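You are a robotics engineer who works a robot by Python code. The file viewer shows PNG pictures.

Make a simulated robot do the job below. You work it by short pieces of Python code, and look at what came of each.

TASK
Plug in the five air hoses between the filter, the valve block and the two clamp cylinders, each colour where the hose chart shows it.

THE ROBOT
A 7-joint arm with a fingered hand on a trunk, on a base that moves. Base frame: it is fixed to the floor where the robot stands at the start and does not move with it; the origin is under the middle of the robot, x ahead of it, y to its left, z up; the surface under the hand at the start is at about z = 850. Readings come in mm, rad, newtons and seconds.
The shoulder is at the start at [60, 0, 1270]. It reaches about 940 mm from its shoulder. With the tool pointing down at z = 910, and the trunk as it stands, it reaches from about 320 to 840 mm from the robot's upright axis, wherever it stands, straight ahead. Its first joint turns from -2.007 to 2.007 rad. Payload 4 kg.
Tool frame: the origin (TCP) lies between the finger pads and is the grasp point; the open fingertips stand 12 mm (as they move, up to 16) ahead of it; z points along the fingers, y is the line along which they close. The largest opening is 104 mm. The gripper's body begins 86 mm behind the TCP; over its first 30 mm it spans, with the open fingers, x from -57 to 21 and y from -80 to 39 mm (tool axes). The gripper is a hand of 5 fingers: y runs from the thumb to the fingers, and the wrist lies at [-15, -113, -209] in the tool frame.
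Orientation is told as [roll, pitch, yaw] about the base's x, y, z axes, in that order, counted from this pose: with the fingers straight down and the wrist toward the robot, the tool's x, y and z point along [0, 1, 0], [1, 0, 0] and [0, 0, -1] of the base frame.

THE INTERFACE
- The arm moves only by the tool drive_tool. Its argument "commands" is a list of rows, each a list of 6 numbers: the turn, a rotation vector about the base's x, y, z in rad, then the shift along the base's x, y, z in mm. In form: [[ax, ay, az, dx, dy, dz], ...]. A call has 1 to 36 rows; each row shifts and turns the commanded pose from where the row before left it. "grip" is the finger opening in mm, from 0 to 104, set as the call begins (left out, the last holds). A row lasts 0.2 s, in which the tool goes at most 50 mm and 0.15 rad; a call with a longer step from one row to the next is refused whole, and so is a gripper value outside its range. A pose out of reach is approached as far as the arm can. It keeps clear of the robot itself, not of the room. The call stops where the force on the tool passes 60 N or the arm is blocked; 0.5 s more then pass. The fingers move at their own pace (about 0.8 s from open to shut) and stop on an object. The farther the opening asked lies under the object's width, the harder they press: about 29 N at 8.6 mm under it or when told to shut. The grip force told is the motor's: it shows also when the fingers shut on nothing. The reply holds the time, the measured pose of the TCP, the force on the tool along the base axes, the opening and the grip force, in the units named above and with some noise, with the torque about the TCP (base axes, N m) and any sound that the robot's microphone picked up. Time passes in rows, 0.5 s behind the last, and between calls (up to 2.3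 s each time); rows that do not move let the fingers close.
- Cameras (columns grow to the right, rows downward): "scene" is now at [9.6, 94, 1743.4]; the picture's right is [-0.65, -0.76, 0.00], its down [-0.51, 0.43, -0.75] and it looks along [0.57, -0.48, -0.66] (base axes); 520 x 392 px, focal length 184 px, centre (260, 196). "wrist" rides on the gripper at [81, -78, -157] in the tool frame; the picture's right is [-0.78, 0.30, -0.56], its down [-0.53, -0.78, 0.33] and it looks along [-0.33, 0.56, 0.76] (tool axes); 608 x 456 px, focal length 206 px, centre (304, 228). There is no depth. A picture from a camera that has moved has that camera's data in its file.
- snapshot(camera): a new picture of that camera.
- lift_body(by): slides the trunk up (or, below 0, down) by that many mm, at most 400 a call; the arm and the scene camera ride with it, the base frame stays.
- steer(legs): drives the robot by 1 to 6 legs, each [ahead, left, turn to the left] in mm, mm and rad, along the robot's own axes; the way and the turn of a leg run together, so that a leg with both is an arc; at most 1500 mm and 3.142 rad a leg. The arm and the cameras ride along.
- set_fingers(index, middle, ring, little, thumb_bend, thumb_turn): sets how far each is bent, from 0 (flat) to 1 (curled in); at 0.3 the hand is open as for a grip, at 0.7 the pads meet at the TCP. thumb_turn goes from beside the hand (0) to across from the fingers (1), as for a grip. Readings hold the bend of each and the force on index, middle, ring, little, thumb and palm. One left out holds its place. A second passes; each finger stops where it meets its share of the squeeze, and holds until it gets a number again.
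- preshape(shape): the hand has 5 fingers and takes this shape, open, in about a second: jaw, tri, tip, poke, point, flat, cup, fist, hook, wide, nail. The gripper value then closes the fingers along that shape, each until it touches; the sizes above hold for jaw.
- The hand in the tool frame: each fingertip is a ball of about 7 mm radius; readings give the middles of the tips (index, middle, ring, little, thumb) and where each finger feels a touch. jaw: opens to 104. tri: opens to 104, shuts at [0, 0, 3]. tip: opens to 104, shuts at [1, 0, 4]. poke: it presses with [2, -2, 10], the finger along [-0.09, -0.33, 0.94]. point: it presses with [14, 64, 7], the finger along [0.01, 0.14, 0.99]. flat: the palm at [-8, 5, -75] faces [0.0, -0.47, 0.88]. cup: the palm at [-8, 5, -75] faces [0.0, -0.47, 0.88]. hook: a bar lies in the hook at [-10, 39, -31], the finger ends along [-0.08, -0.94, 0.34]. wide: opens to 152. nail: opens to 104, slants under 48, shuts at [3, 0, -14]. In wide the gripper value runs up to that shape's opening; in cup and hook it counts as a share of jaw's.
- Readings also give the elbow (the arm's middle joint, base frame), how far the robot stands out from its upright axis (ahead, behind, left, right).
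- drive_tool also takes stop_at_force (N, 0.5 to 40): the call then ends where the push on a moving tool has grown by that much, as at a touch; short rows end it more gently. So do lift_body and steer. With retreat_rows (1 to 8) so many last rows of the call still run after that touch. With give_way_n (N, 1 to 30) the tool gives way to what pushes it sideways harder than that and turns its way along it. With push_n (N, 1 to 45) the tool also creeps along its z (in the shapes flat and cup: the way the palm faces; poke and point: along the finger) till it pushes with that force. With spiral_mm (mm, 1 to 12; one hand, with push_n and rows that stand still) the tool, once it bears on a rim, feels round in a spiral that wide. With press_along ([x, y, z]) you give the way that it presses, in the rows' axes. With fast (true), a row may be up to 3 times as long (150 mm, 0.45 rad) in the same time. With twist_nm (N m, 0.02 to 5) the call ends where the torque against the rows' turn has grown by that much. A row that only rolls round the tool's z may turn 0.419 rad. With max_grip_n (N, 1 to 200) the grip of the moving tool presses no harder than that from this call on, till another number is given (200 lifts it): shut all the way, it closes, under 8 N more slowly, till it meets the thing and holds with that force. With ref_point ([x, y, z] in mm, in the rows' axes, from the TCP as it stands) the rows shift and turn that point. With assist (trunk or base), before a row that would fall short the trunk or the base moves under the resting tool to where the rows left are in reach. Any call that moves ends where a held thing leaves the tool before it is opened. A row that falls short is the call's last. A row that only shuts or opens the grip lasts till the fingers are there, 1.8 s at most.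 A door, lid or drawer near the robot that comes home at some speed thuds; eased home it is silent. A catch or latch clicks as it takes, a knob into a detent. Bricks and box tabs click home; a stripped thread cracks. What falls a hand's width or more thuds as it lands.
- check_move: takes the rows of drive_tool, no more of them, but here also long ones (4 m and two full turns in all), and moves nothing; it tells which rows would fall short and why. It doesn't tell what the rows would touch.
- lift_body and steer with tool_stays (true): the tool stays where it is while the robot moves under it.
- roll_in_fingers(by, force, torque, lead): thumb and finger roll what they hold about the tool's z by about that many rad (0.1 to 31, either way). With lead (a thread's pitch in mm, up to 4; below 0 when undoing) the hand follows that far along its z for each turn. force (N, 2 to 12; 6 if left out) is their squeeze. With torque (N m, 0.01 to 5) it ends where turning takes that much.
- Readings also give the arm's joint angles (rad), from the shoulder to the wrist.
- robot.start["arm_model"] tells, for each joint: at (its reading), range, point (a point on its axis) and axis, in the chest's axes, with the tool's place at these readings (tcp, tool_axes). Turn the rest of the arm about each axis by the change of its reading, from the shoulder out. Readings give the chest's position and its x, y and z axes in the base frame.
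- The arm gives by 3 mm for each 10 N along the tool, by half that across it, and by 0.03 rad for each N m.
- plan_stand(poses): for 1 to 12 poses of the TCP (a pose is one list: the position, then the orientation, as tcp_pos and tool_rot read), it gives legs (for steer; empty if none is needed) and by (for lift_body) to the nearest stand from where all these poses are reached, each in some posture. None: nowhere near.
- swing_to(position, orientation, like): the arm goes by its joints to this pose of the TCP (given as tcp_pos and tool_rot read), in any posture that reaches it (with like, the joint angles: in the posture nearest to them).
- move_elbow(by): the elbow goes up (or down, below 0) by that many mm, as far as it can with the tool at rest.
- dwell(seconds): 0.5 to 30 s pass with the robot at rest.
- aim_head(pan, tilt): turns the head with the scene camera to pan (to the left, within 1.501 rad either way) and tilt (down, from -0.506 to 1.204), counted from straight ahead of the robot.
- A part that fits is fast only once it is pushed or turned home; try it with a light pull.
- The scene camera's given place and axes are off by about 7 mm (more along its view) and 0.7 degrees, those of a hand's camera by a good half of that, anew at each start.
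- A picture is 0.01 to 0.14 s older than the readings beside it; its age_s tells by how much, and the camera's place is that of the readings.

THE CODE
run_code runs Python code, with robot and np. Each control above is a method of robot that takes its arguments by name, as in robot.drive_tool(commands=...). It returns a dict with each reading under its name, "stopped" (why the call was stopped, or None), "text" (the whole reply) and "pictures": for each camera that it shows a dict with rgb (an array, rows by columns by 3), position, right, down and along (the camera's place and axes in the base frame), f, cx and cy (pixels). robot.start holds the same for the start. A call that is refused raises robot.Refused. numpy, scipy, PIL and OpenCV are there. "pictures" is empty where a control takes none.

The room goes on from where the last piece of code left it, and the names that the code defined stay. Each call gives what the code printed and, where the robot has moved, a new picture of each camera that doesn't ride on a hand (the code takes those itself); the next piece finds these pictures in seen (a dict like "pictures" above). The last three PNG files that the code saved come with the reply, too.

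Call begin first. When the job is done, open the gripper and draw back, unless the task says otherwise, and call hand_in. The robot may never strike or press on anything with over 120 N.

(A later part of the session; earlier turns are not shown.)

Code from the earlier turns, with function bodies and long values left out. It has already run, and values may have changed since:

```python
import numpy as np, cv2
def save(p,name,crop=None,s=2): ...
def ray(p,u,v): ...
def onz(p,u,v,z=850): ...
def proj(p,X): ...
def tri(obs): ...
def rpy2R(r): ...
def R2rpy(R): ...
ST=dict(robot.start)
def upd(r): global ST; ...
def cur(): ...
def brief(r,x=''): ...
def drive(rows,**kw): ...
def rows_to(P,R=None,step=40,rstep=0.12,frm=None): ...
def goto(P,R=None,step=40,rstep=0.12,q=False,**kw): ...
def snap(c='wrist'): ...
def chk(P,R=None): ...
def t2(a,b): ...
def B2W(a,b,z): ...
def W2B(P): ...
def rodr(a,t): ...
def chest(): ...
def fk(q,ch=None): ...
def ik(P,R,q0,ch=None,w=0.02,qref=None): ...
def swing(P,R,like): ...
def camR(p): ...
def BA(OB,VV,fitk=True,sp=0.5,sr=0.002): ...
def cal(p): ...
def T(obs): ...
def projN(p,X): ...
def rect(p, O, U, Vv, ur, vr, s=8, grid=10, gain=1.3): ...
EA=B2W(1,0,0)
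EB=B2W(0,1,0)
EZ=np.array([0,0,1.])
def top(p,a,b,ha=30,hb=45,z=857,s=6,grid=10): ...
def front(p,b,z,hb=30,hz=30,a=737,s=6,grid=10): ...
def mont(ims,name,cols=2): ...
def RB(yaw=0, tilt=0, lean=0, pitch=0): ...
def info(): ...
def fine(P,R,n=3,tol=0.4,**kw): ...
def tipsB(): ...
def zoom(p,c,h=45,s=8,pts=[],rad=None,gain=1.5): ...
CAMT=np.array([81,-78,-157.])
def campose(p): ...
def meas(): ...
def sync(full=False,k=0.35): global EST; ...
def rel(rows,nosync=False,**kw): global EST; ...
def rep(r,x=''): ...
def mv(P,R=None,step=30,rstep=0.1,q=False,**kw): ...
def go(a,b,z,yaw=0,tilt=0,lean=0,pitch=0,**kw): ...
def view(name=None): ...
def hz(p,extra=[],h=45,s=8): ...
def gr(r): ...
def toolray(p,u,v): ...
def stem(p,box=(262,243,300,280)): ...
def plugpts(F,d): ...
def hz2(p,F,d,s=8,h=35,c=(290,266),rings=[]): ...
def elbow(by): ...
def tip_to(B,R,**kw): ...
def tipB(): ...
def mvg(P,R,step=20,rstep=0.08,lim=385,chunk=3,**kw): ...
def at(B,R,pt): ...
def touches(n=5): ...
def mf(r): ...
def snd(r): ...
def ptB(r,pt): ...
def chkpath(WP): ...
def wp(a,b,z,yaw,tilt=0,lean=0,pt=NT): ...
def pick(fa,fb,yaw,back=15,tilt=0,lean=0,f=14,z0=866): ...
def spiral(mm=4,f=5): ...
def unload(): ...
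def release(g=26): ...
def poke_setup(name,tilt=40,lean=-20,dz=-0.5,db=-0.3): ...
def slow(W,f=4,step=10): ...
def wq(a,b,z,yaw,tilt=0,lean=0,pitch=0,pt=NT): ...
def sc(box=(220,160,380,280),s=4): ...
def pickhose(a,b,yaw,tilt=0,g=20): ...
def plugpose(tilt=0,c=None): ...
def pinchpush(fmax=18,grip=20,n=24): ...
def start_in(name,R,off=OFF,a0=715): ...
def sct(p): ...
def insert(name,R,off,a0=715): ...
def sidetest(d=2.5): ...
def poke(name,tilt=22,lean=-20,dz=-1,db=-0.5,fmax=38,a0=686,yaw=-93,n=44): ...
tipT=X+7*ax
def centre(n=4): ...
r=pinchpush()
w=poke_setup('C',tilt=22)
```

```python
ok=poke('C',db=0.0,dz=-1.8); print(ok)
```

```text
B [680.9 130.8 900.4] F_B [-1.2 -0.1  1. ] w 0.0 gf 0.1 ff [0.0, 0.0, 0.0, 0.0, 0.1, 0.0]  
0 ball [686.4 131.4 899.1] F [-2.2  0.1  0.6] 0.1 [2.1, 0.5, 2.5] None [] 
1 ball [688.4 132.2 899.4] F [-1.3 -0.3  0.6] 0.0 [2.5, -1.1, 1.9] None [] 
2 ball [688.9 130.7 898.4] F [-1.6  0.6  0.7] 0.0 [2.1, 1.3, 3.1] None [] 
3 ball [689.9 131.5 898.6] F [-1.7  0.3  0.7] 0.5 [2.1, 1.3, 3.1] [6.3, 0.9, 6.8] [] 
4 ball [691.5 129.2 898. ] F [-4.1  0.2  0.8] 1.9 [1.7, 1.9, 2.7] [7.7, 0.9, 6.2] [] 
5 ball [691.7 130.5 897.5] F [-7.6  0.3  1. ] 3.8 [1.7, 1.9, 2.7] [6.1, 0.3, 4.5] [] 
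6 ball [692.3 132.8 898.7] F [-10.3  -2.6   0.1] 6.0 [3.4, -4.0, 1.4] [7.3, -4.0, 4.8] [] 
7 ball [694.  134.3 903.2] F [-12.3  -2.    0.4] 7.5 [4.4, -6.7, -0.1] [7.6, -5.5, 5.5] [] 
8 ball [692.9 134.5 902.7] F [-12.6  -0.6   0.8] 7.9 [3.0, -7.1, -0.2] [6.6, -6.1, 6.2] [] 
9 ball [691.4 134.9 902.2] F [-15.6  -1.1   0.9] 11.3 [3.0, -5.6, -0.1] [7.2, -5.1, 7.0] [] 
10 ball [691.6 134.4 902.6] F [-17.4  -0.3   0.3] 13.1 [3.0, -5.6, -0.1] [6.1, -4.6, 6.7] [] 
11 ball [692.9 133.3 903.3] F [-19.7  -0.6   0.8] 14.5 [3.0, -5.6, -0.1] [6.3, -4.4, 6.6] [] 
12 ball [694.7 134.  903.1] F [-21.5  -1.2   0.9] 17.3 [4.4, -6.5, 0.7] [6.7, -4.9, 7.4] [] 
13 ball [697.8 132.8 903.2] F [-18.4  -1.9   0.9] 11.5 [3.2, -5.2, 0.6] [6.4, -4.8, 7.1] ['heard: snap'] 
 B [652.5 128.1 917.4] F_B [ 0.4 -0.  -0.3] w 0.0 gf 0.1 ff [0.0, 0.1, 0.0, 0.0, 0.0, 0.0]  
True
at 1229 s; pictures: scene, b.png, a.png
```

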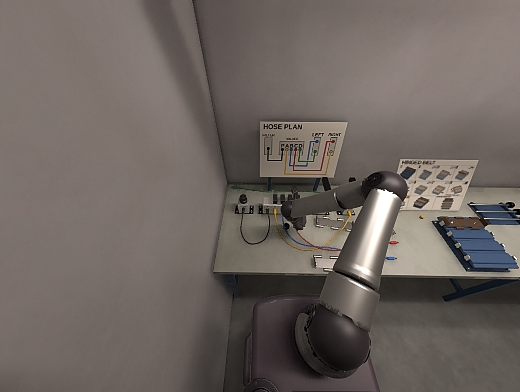

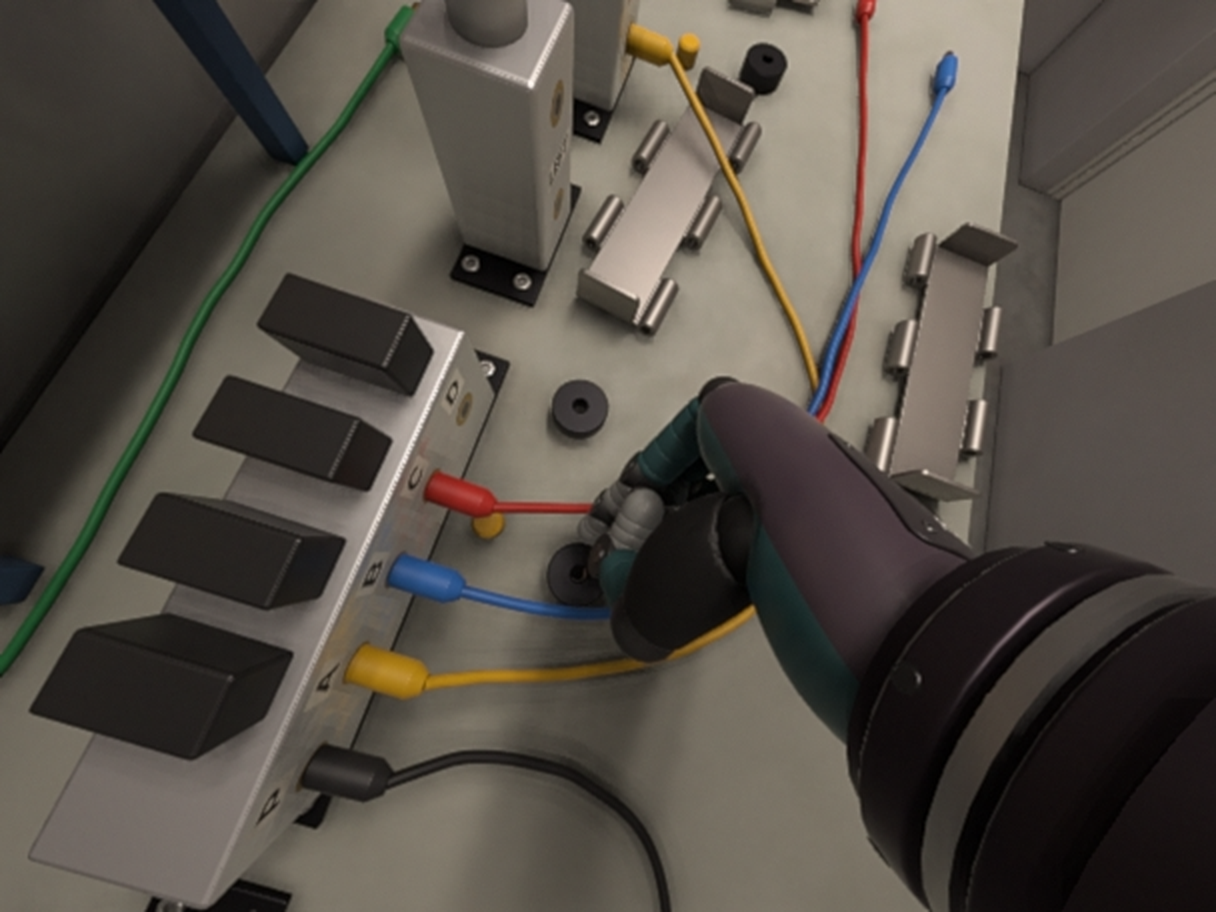

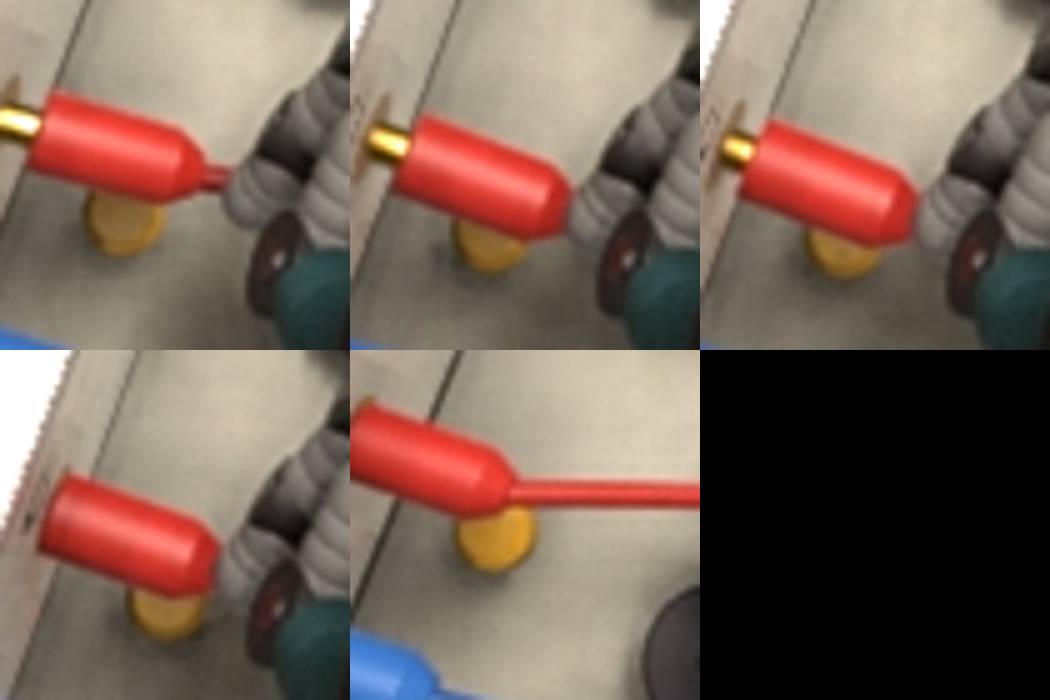

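```python
mvg(*wq(610,160,1020,-70,10,-10,0),step=15)
r=upd(robot.preshape(shape='point')); rel([[0]*6]*2)
mvg(*wq(620,290,1100,0,10,-8,0),step=20)
r=upd(robot.steer(legs=[[105,-10,0]])); sync(True); print(r['text'].split('robot x')[1][:40], r['stopped']); info()
print(W2B([*ST['robot x, y, heading'][:2],0]), ST['fingertips'], ST['chest position'])
w=view('b.png'); top(w,850,370,140,170,z=855,s=3.5,grid=20).save('a.png')
```

```text
B [ 608.8  160.4 1005.9] F_B [ 0.2 -0.7 -0.4] w 0.0 gf 0.0 ff [0.0, 0.0, 0.1, 0.0, 0.0, 0.0]  
  B [ 608.8   160.38 1005.9 ] q [ 0.49  0.99  0.86  1.93  1.51 -1.06 -0.48] elbow [ 405.    3. 1472.] wrist [ 532.  216. 1225.]
 B [ 618.9  289.4 1085.4] F_B [-0.2 -0.1 -0.2] w 0.0 gf 0.0 ff [0.1, 0.0, 0.0, 0.0, 0.2, 0.0]  
  B [ 618.87  289.44 1085.4 ] q [ 0.57  0.9   1.11  1.91  1.59 -0.67 -1.67] elbow [ 375.  -11. 1493.] wrist [ 535.  239. 1305.]
, y, heading: [212.8, 80.4, -0.198]
stan None
  B [ 720.83  280.4  1086.8 ] q [ 0.57  0.9   1.11  1.91  1.59 -0.67 -1.67] elbow [ 475.  -19. 1492.] wrist [ 638.  231. 1304.]
[191.61 122.61   0.  ] [[13.6, 59.4, 2.4], [-10.5, -7.5, -56.2], [-25.0, -9.1, -61.4], [-37.0, -9.4, -66.3], [18.1, 30.7, -26.6]] [211.5, 84.2, 1274.2]
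at 1246 s; pictures: scene, b.png, a.png
```

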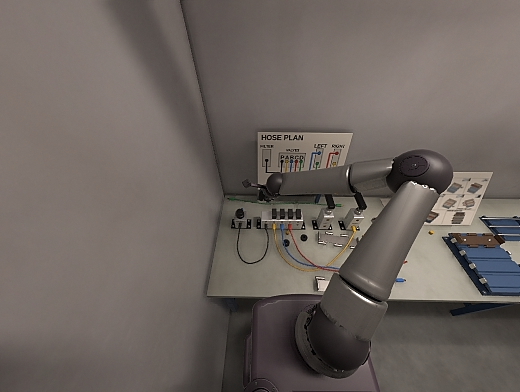

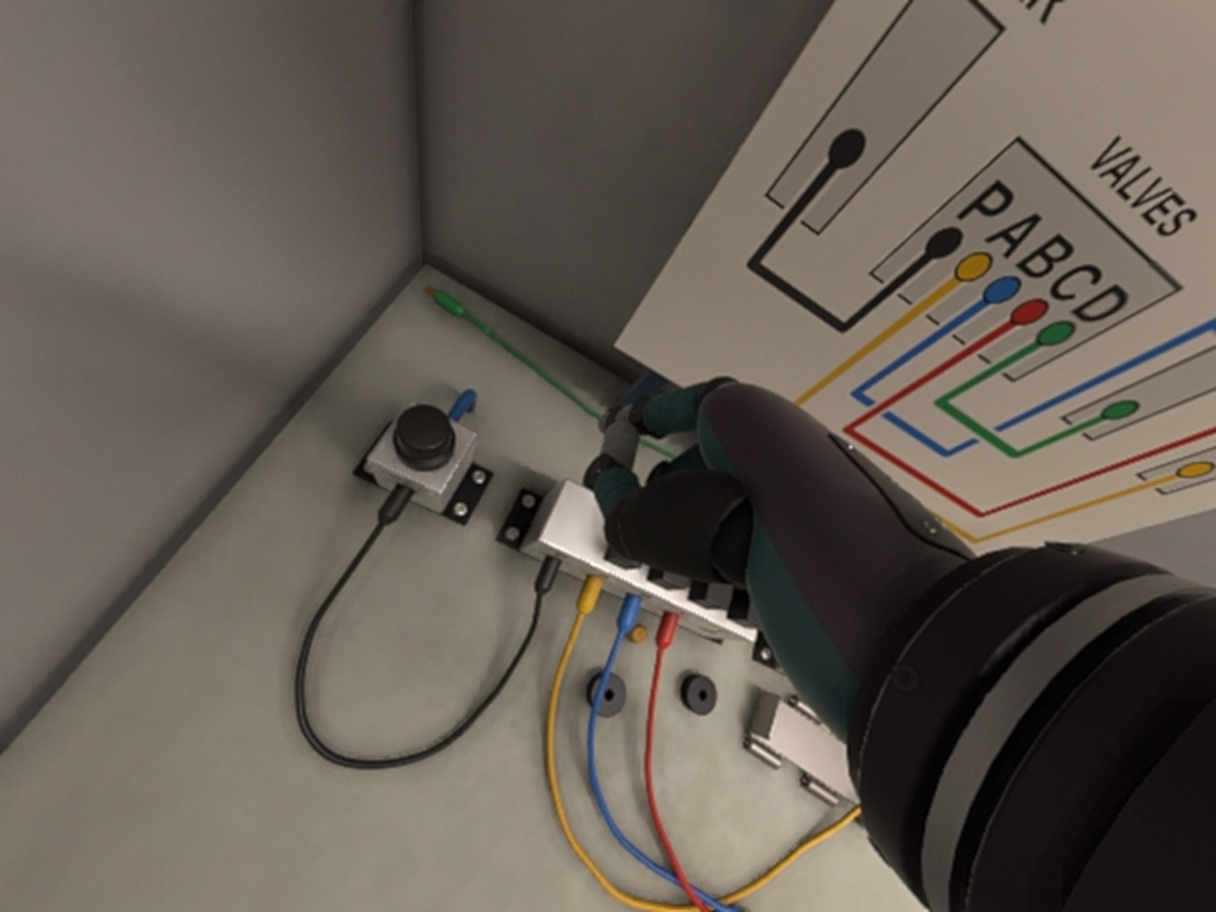

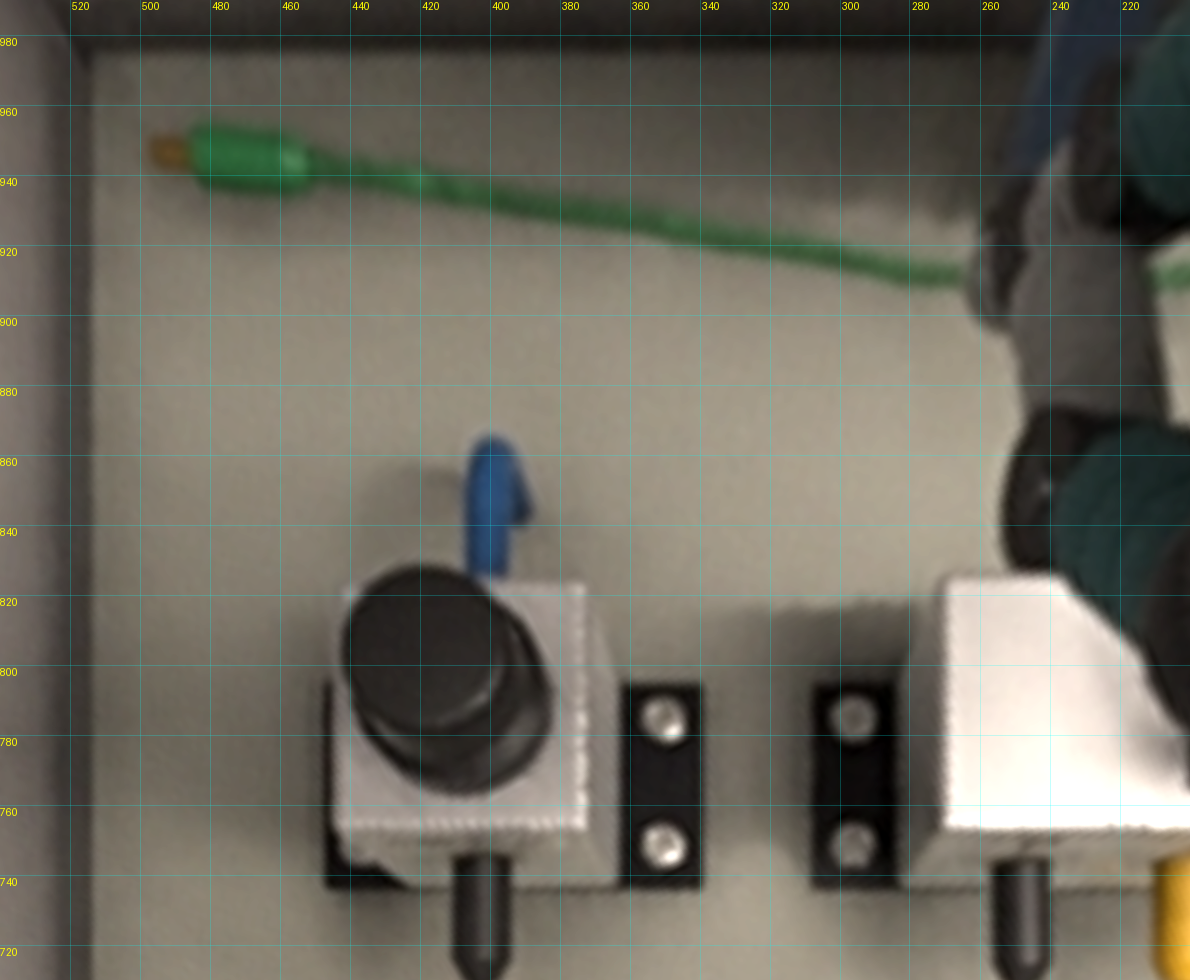

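```python
PP=np.array(ST['fingertips'][0])
def pw(a,b,z,tilt=5,lean=-8,yaw=0): return wq(a,b,z,yaw,tilt,lean,0,pt=PP)
WP=[pw(800,410,1100),pw(900,412,1050),pw(930,412,930),pw(950,410,880),pw(950,410,858)]
for P,R in WP: print('tcp',W2B(P),'cam',W2B(P+R@CAMT),'wrist',W2B(P+R@np.array([-15,-113,-209.])))
chkpath(WP)
mvg(*WP[0],step=20); mvg(*WP[1],step=15)
w=view('b.png')
```

```text
tcp [ 741.35  396.24 1109.46] cam [ 686.85  463.25 1282.19] wrist [ 658.24  363.08 1330.07]
tcp [ 841.35  398.24 1059.46] cam [ 786.85  465.25 1232.19] wrist [ 758.24  365.08 1280.07]
tcp [871.35 398.24 939.46] cam [ 816.85  465.25 1112.19] wrist [ 788.24  365.08 1160.07]
tcp [891.35 396.24 889.46] cam [ 836.85  463.25 1062.19] wrist [ 808.24  363.08 1110.07]
tcp [891.35 396.24 867.46] cam [ 836.85  463.25 1040.19] wrist [ 808.24  363.08 1088.07]
5 every row is in reach
 B [ 742.8  396.8 1110.2] F_B [-0.3 -0.1 -0.6] w 0.2 gf 0.0 ff [0.1, 0.1, 0.0, 0.1, 0.1, 0.0]  
  B [ 742.76  396.84 1110.2 ] q [ 0.2   0.95  1.09  1.64  1.69 -0.92 -1.68] elbow [ 524.   73. 1479.] wrist [ 659.  363. 1331.]
 B [ 841.5  397.  1058.9] F_B [ 0.8 -0.1  0.6] w 0.2 gf 0.0 ff [0.1, 0.1, 0.0, 0.1, 0.1, 0.0]  
  B [ 841.55  397.04 1058.9 ] q [ 0.1   1.17  1.    1.28  1.67 -0.89 -1.89] elbow [ 569.   96. 1408.] wrist [ 756.  364. 1281.]
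at 1253 s; pictures: scene, b.png
```

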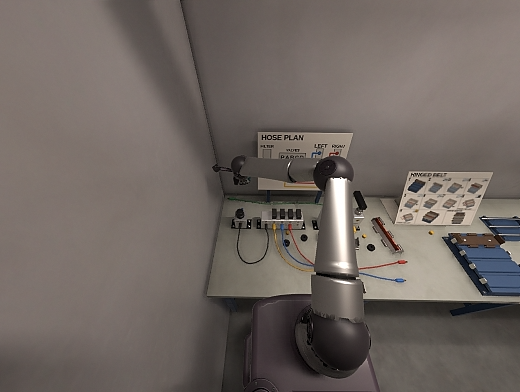

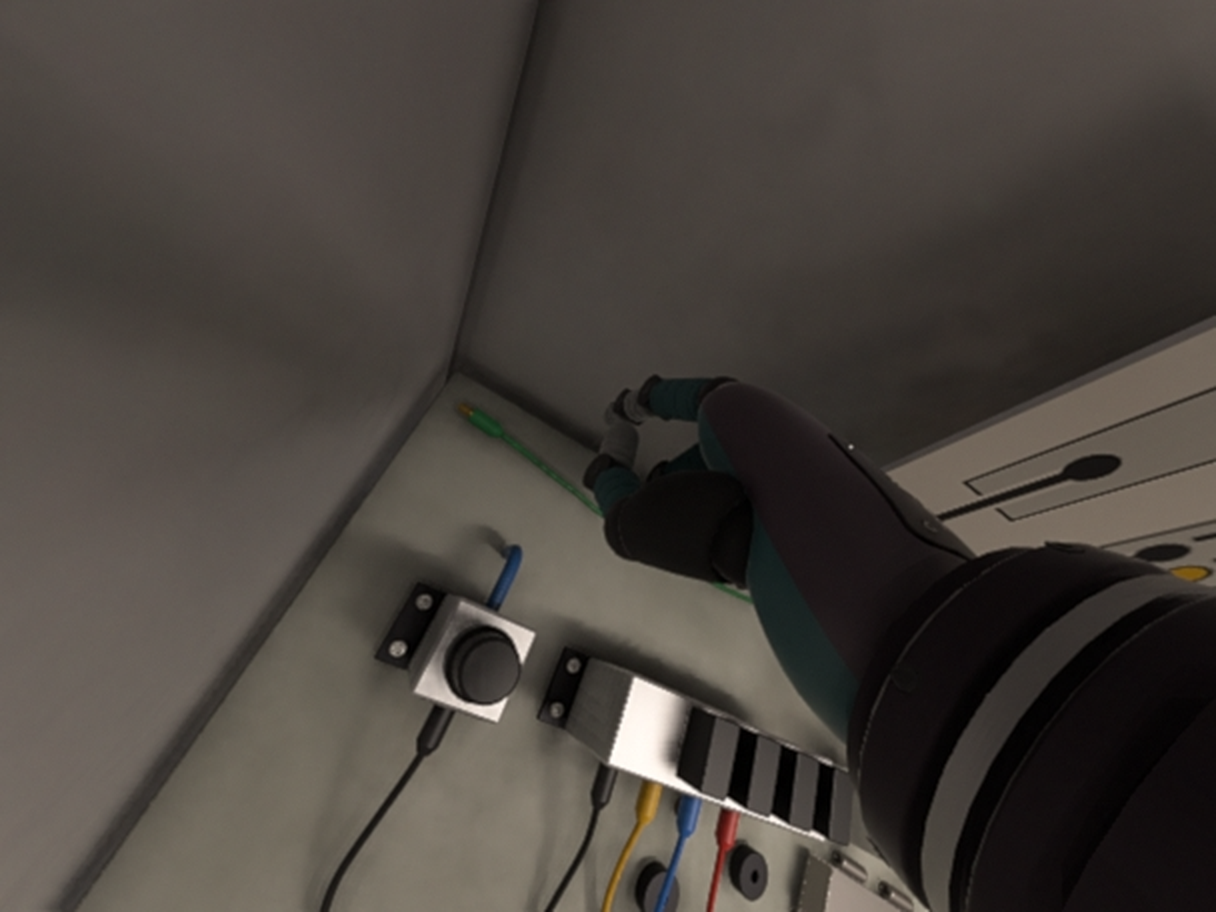

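```python
slow(WP[2],f=4,step=10); info()
slow(WP[3],f=4,step=8); info()
w=view('b.png'); top(w,930,420,60,90,z=854,s=5,grid=10).save('a.png'); print(tipsB()[0])
```

```text
B [872.4 396.9 937.8] F_B [-0.   0.2 -0.2] w 0.2 gf 0.1 ff [0.1, 0.0, 0.0, 0.0, 0.1, 0.1]  
  B [872.44 396.92 937.8 ] q [ 0.02  1.42  0.89  1.09  1.55 -0.75 -1.88] elbow [ 596.  123. 1328.] wrist [ 787.  364. 1161.]
 B [891.1 397.9 889.1] F_B [0.1 0.5 0.6] w 0.2 gf 0.0 ff [0.1, 0.0, 0.1, 0.1, 0.1, 0.0]  
  B [891.14 397.9  889.1 ] q [-0.03  1.55  0.88  0.92  1.56 -0.7  -1.96] elbow [ 601.  137. 1282.] wrist [ 806.  362. 1111.]
[953.1  411.89 881.78]
at 1261 s; pictures: scene, b.png, a.png
```

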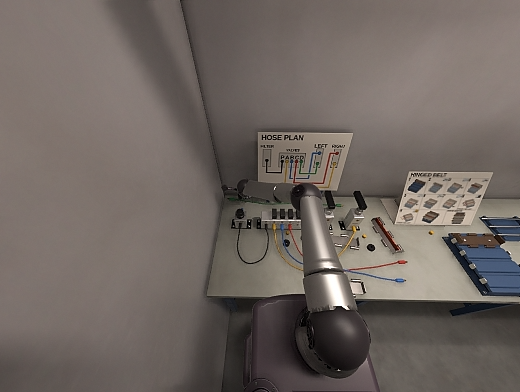

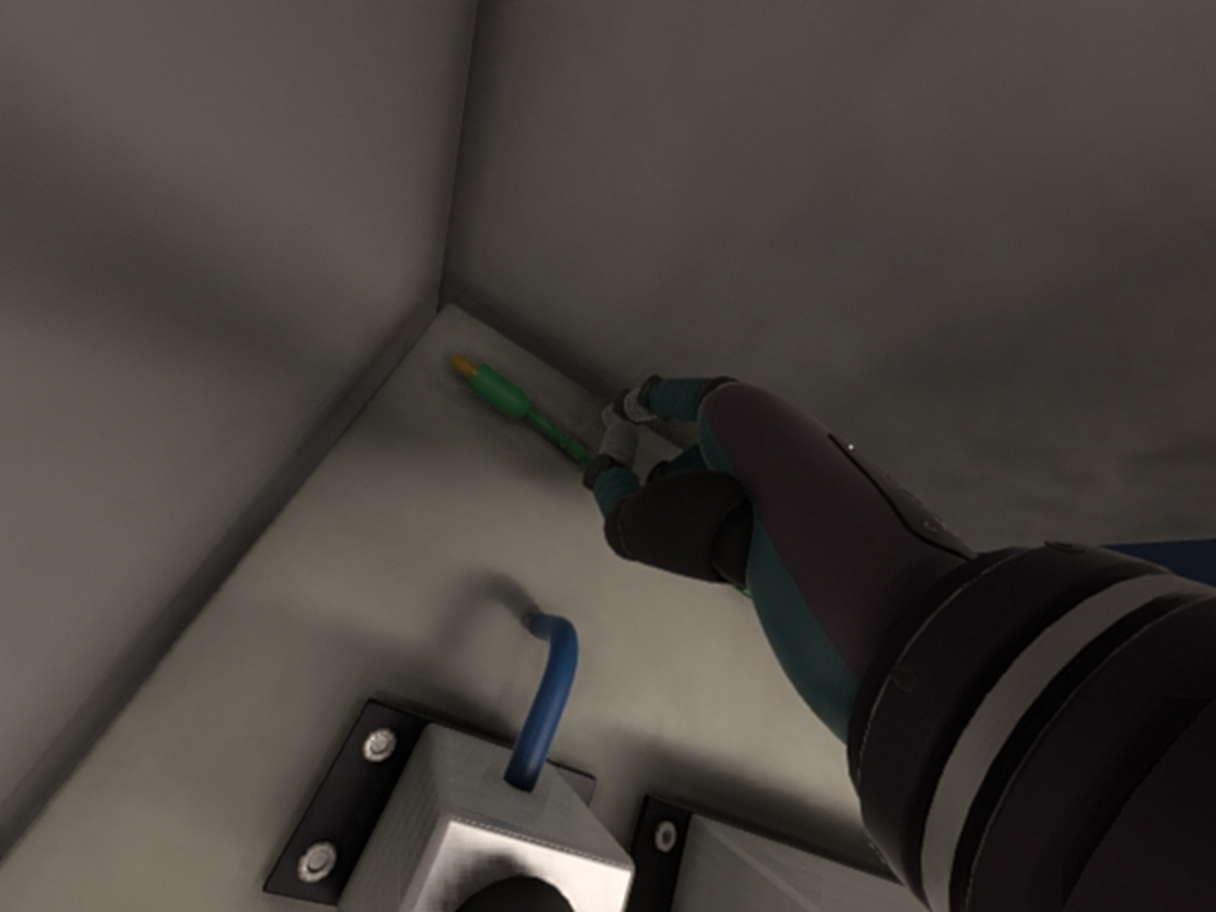

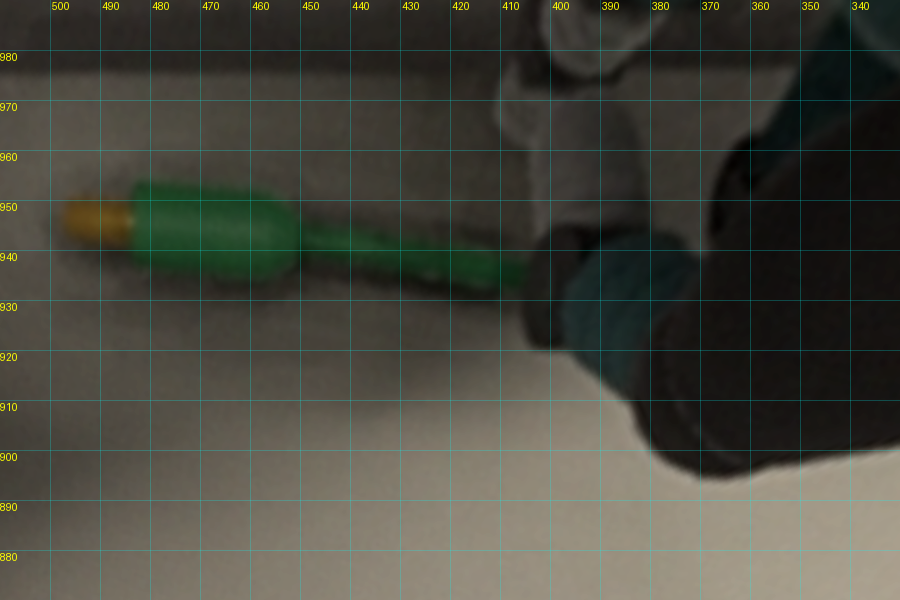

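```python
mv(*pw(948,410,864),step=5,stop_at_force=3)
r=rel([[0,0,0,0,0,-1]]*12,stop_at_force=2.5); rep(r); print(tipsB()[0])
rel([[0,0,0,0,0,0.6]])
r=rel([[0,0,0,*(-EA*3)]]*11,stop_at_force=5); rep(r); print(tipsB()[0])
r=rel([[0,0,0,*(EA*3+EZ*2)]]*2+[[0,0,0,0,0,8]]*3,stop_at_force=5); rep(r)
w=view('b.png'); top(w,920,420,60,90,z=854,s=5,grid=10).save('a.png'); print(tipsB()[0])
```

```text
B [889.8 398.1 874.1] F_B [-0.3  0.1  0.2] w 0.2 gf 0.0 ff [0.0, 0.1, 0.1, 0.0, 0.1, 0.1]  
 B [890.6 395.4 863.7] F_B [-0.3 -0.7  1. ] w 0.2 gf 0.1 ff [1.4, 0.1, 0.0, 0.0, 0.0, 0.0] STOP: stopped in row 12: the force on the tool changed by as much as was asked; the commanded pose now lies on the row's line, as far along as the tool got 
[952.67 409.21 856.73]
 B [857.8 396.5 864.3] F_B [-0.4  0.   0.7] w 96.0 gf 0.0 ff [0.1, 0.0, 0.0, 0.1, 0.1, 0.0]  
[920.   410.52 856.78]
 B [863.4 395.5 892.9] F_B [-0.2  0.9 -0.2] w 96.0 gf 0.0 ff [0.0, 0.1, 0.0, 0.0, 0.1, 0.1]  
[925.71 409.58 885.42]
at 1271 s; pictures: scene, b.png, a.png
```

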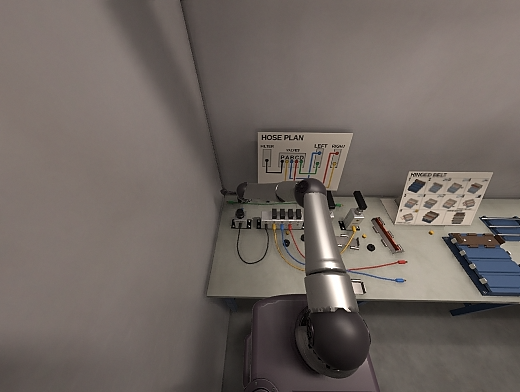

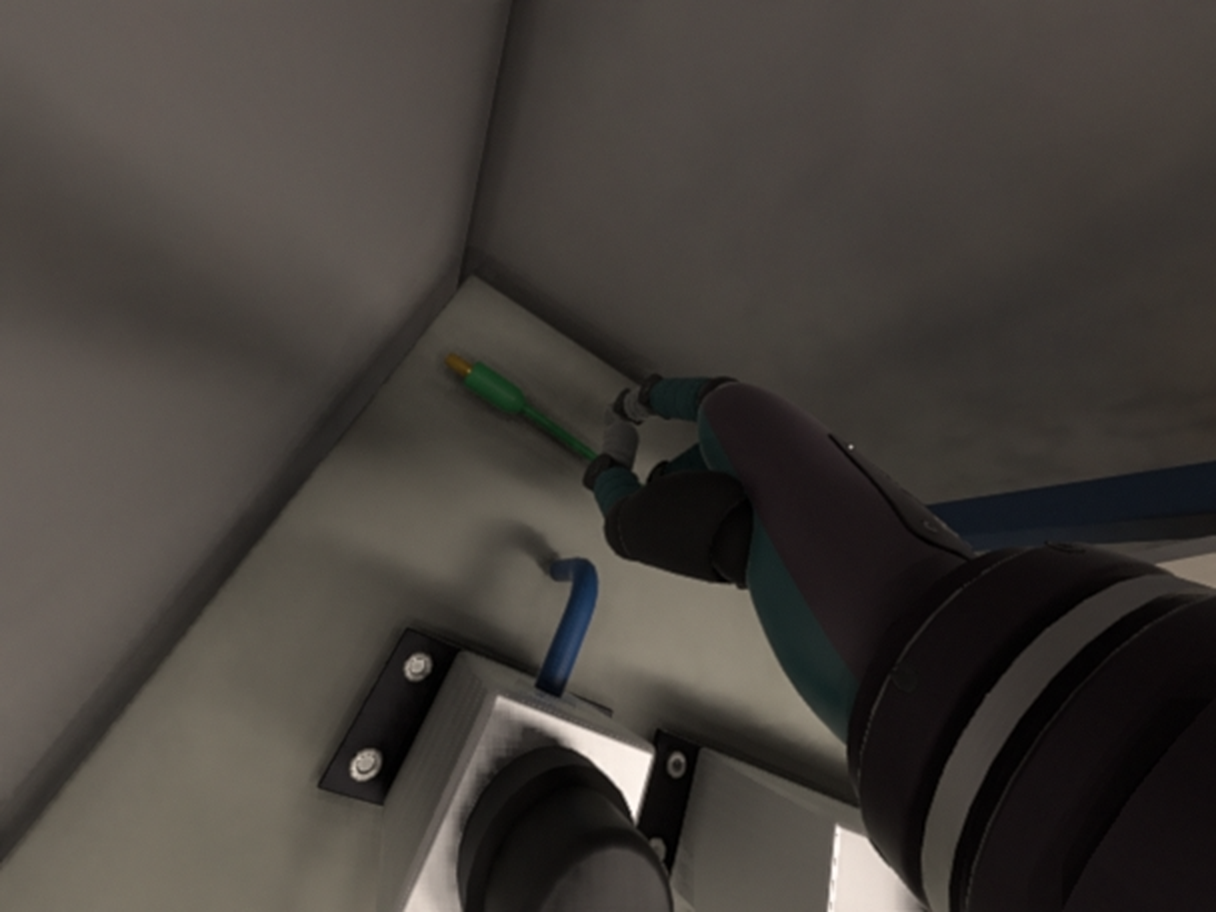

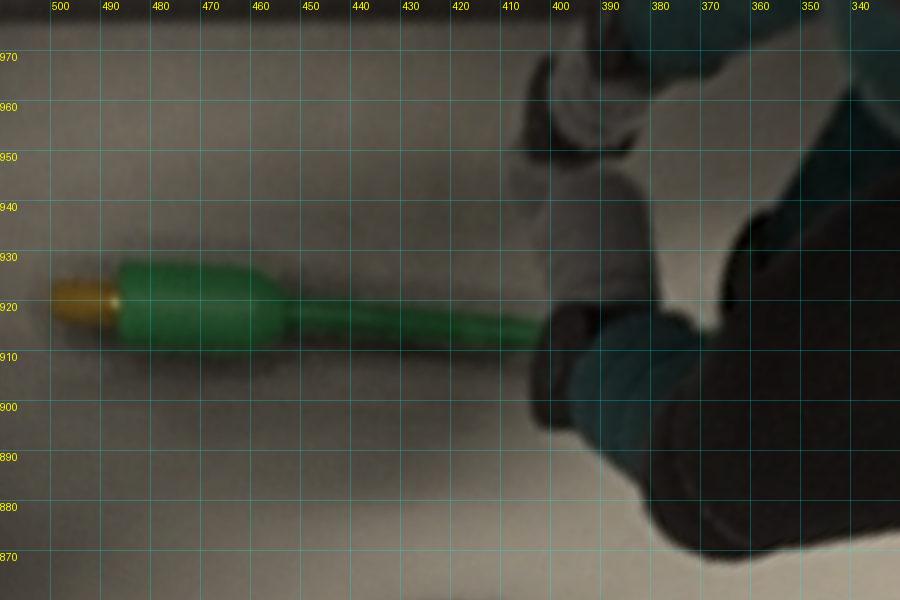

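```python
slow(pw(915,412,1000),f=4,step=12)
mvg(*pw(860,412,1075),step=15)
r=upd(robot.preshape(shape='nail')); rel([[0]*6]*3,grip=20,max_grip_n=200); print(ST['fingertips'])
slow(wp(880,408,1040,-4,5,-5),f=4,step=12)
slow(wp(913,407,950,-4,5,-5),f=4,step=10)
slow(wp(914,407,890,-4,5,-5),f=4,step=8); info()
w=view('b.png'); top(w,920,420,60,90,z=854,s=5,grid=10).save('a.png'); print(tipsB()[[0,4]])
```

```text
B [ 855.8  399.8 1008.4] F_B [-0.4 -0.3  0.7] w 96.0 gf 0.0 ff [0.0, 0.0, 0.0, 0.1, 0.0, 0.0]  
 B [ 800.7  399.6 1083.9] F_B [ 1.7 -0.8  0.1] w 96.0 gf 0.1 ff [0.1, 0.0, 0.0, 0.1, 0.0, 0.0]  
  B [ 800.75  399.57 1083.9 ] q [ 0.13  1.07  1.02  1.44  1.68 -0.9  -1.8 ] elbow [ 550.   86. 1442.] wrist [ 717.  368. 1305.]
[[3.5, 17.5, -14.4], [-9.1, -3.9, -46.7], [-24.1, -7.3, -55.5], [-36.0, -8.6, -61.0], [2.9, -17.9, -14.9]]
 B [ 878.2  406.1 1025.4] F_B [0.  0.4 0.6] w 19.9 gf 0.0 ff [0.1, 0.1, 0.0, 0.0, 0.1, 0.0]  
 B [911.6 404.4 934.3] F_B [ 0.1 -0.6  0.2] w 19.9 gf 0.0 ff [0.0, 0.0, 0.0, 0.1, 0.0, 0.0]  
 B [912.7 404.9 874.3] F_B [-0.5  0.3 -0.2] w 19.9 gf 0.1 ff [0.0, 0.1, 0.1, 0.0, 0.1, 0.0]  
  B [912.66 404.89 874.3 ] q [-0.1   1.6   0.85  0.79  1.53 -0.69 -1.89] elbow [ 594.  167. 1264.] wrist [ 814.  380. 1090.]
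[[931.45 405.84 887.31]
 [896.26 407.63 890.76]]
at 1295 s; pictures: scene, b.png, a.png
```

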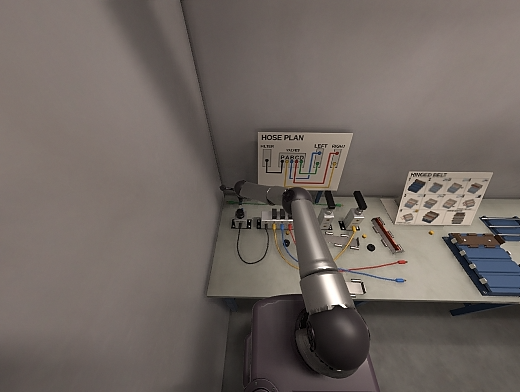

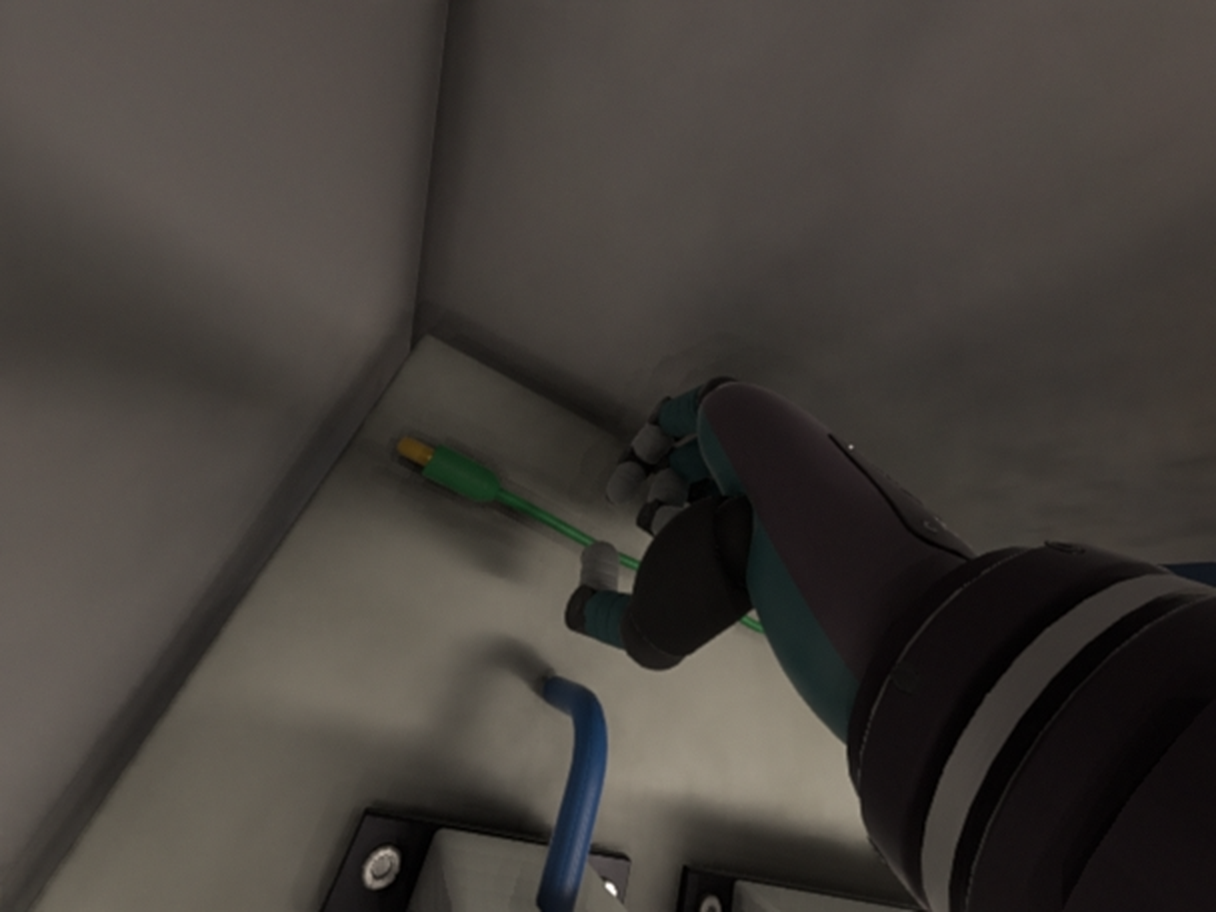

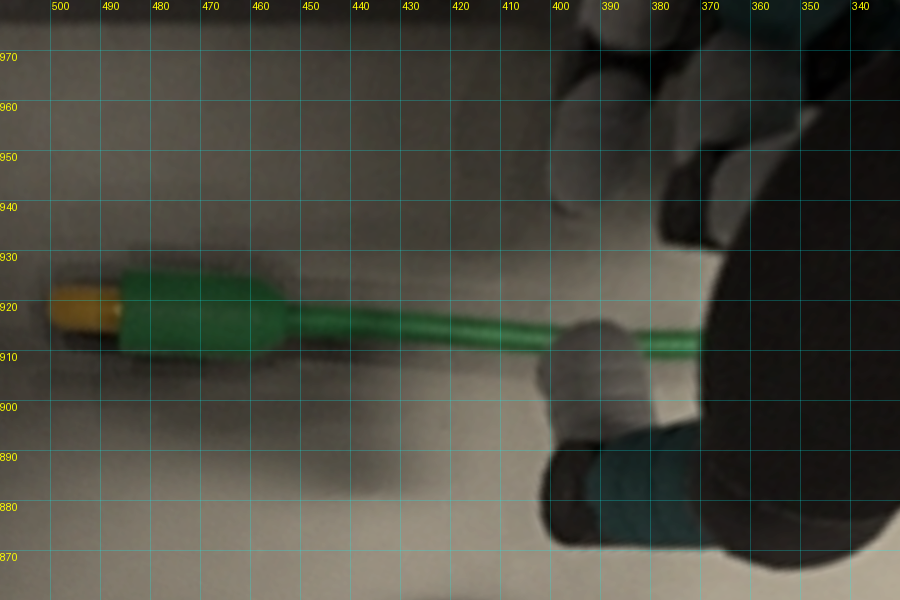

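```python
slow(wp(912.5,408,868,-4,5,-2),f=3,step=5)
r=rel([[0,0,0,0,0,-1]]*14,stop_at_force=3); rep(r); ims=[hz(view(),s=5)]; print(tipsB()[[0,4]])
r=rel([[0]*6]*6,grip=0,max_grip_n=6,push_n=3,press_along=[0,0,-1]); gr(r); ims.append(hz(view(),s=5))
r=rel([[0,0,0,0,0,6]]*3+[[0]*6]); gr(r); w=view('b.png'); ims.append(hz(w,s=5)); mont(ims,'a.png',3)
```

```text
B [914.  404.4 854.3] F_B [ 1.7  0.3 -0.6] w 19.9 gf 0.0 ff [0.1, 0.0, 0.1, 0.0, 0.0, 0.0]  
 B [913.6 406.1 844.1] F_B [-0.8 -0.1  2.5] w 19.7 gf 0.0 ff [2.6, 0.0, 0.0, 0.1, 0.0, 0.1] STOP: stopped in row 14: the force on the tool changed by as much as was asked; the commanded pose now lies on the row's line, as far along as the tool got 
[[931.45 407.15 858.19]
 [896.13 408.91 859.95]]
1303.0 w 0.6 gf 5.3 ff [2.6, 0.0, 0.3] tips [[3.7, 5.9, -12.8], [-7.7, -3.2, -58.0], [3.0, -10.9, -13.9]] touch [[5.7, 9.1, -6.0], None, None, None, None]
1304.4 w 0.2 gf 6.0 ff [0.1, 0.1, 0.0] tips [[3.7, 5.9, -12.8], [-8.4, -2.2, -59.2], [3.0, -10.9, -13.9]] touch None
at 1305 s; pictures: scene, b.png, a.png
```

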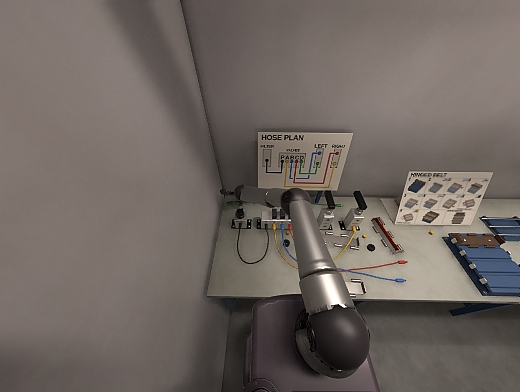

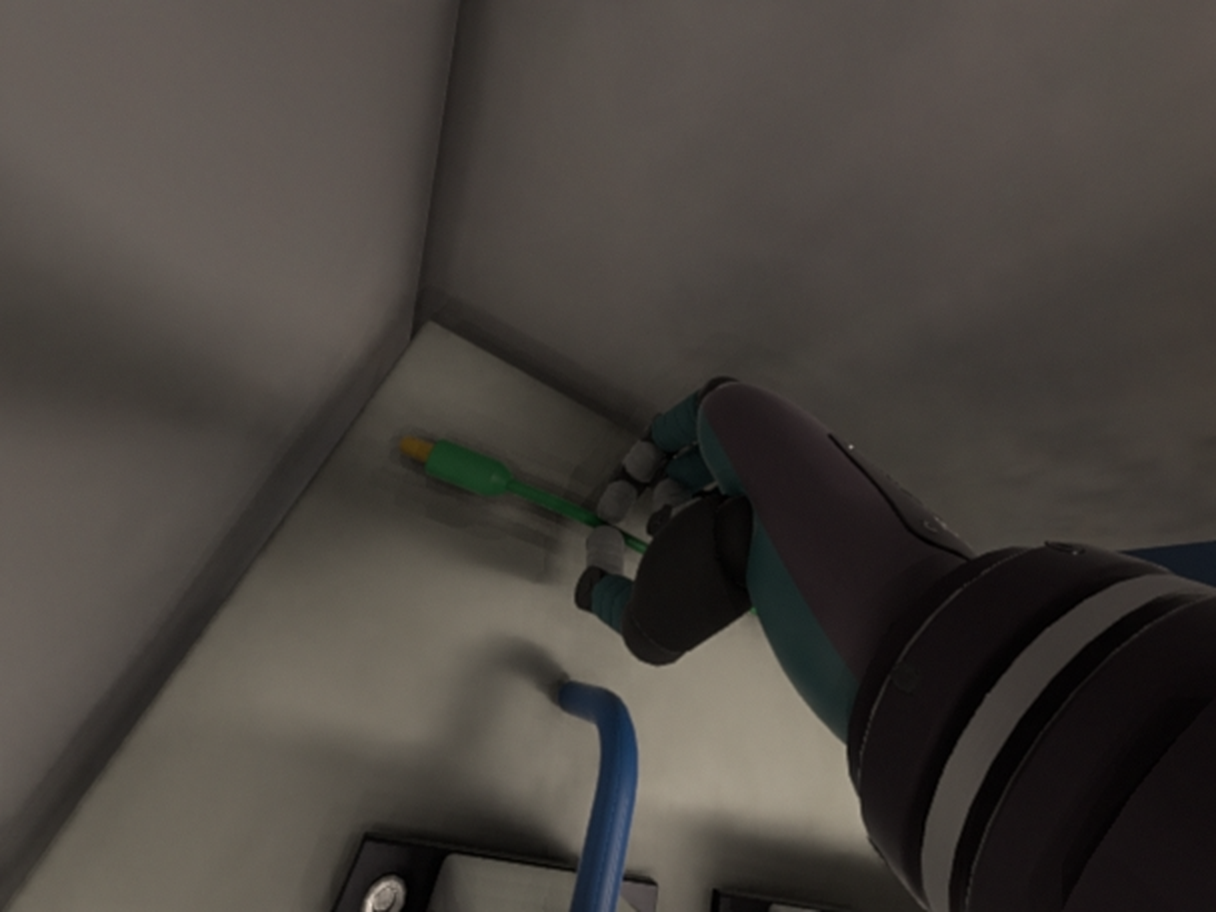

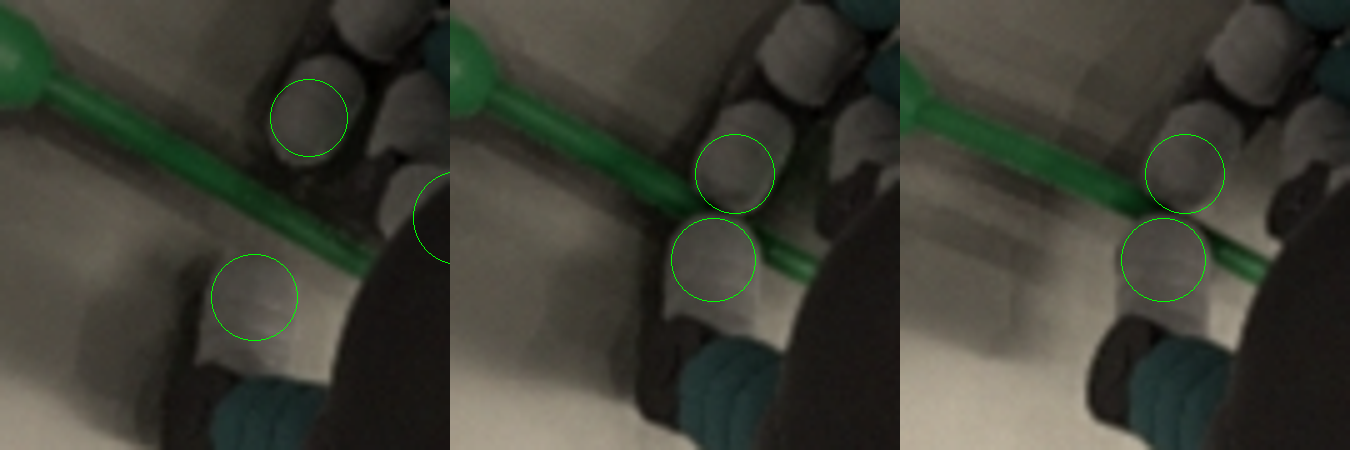

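```python
slow(wp(905,405,940,-4,5,-2),f=4,step=8)
w=view(); i1=hz(w,s=5)
slow(wp(885,400,1030,-4,5,-2),f=4,step=10); info()
w=view('b.png'); mont([i1,hz(w,s=5)],'a.png',2); gr(ST)
```

```text
B [904.8 404.6 926.6] F_B [-0.1 -0.4  0.1] w 0.2 gf 6.0 ff [0.0, 0.0, 0.0, 0.0, 0.1, 0.0]  
 B [ 884.   396.1 1013.4] F_B [-0.1 -0.5 -0.8] w 0.2 gf 6.1 ff [0.0, 0.0, 0.1, 0.1, 0.0, 0.0]  
  B [ 883.96  396.08 1013.4 ] q [ 0.02  1.25  0.87  1.18  1.52 -0.79 -1.73] elbow [ 577.  125. 1382.] wrist [ 775.  371. 1223.]
1313.6 w 0.2 gf 6.3 ff [0.1, 0.0, 0.0] tips [[3.7, 5.9, -12.8], [-8.4, -2.2, -59.2], [3.0, -10.9, -13.9]] touch None
at 1314 s; pictures: scene, b.png, a.png
```

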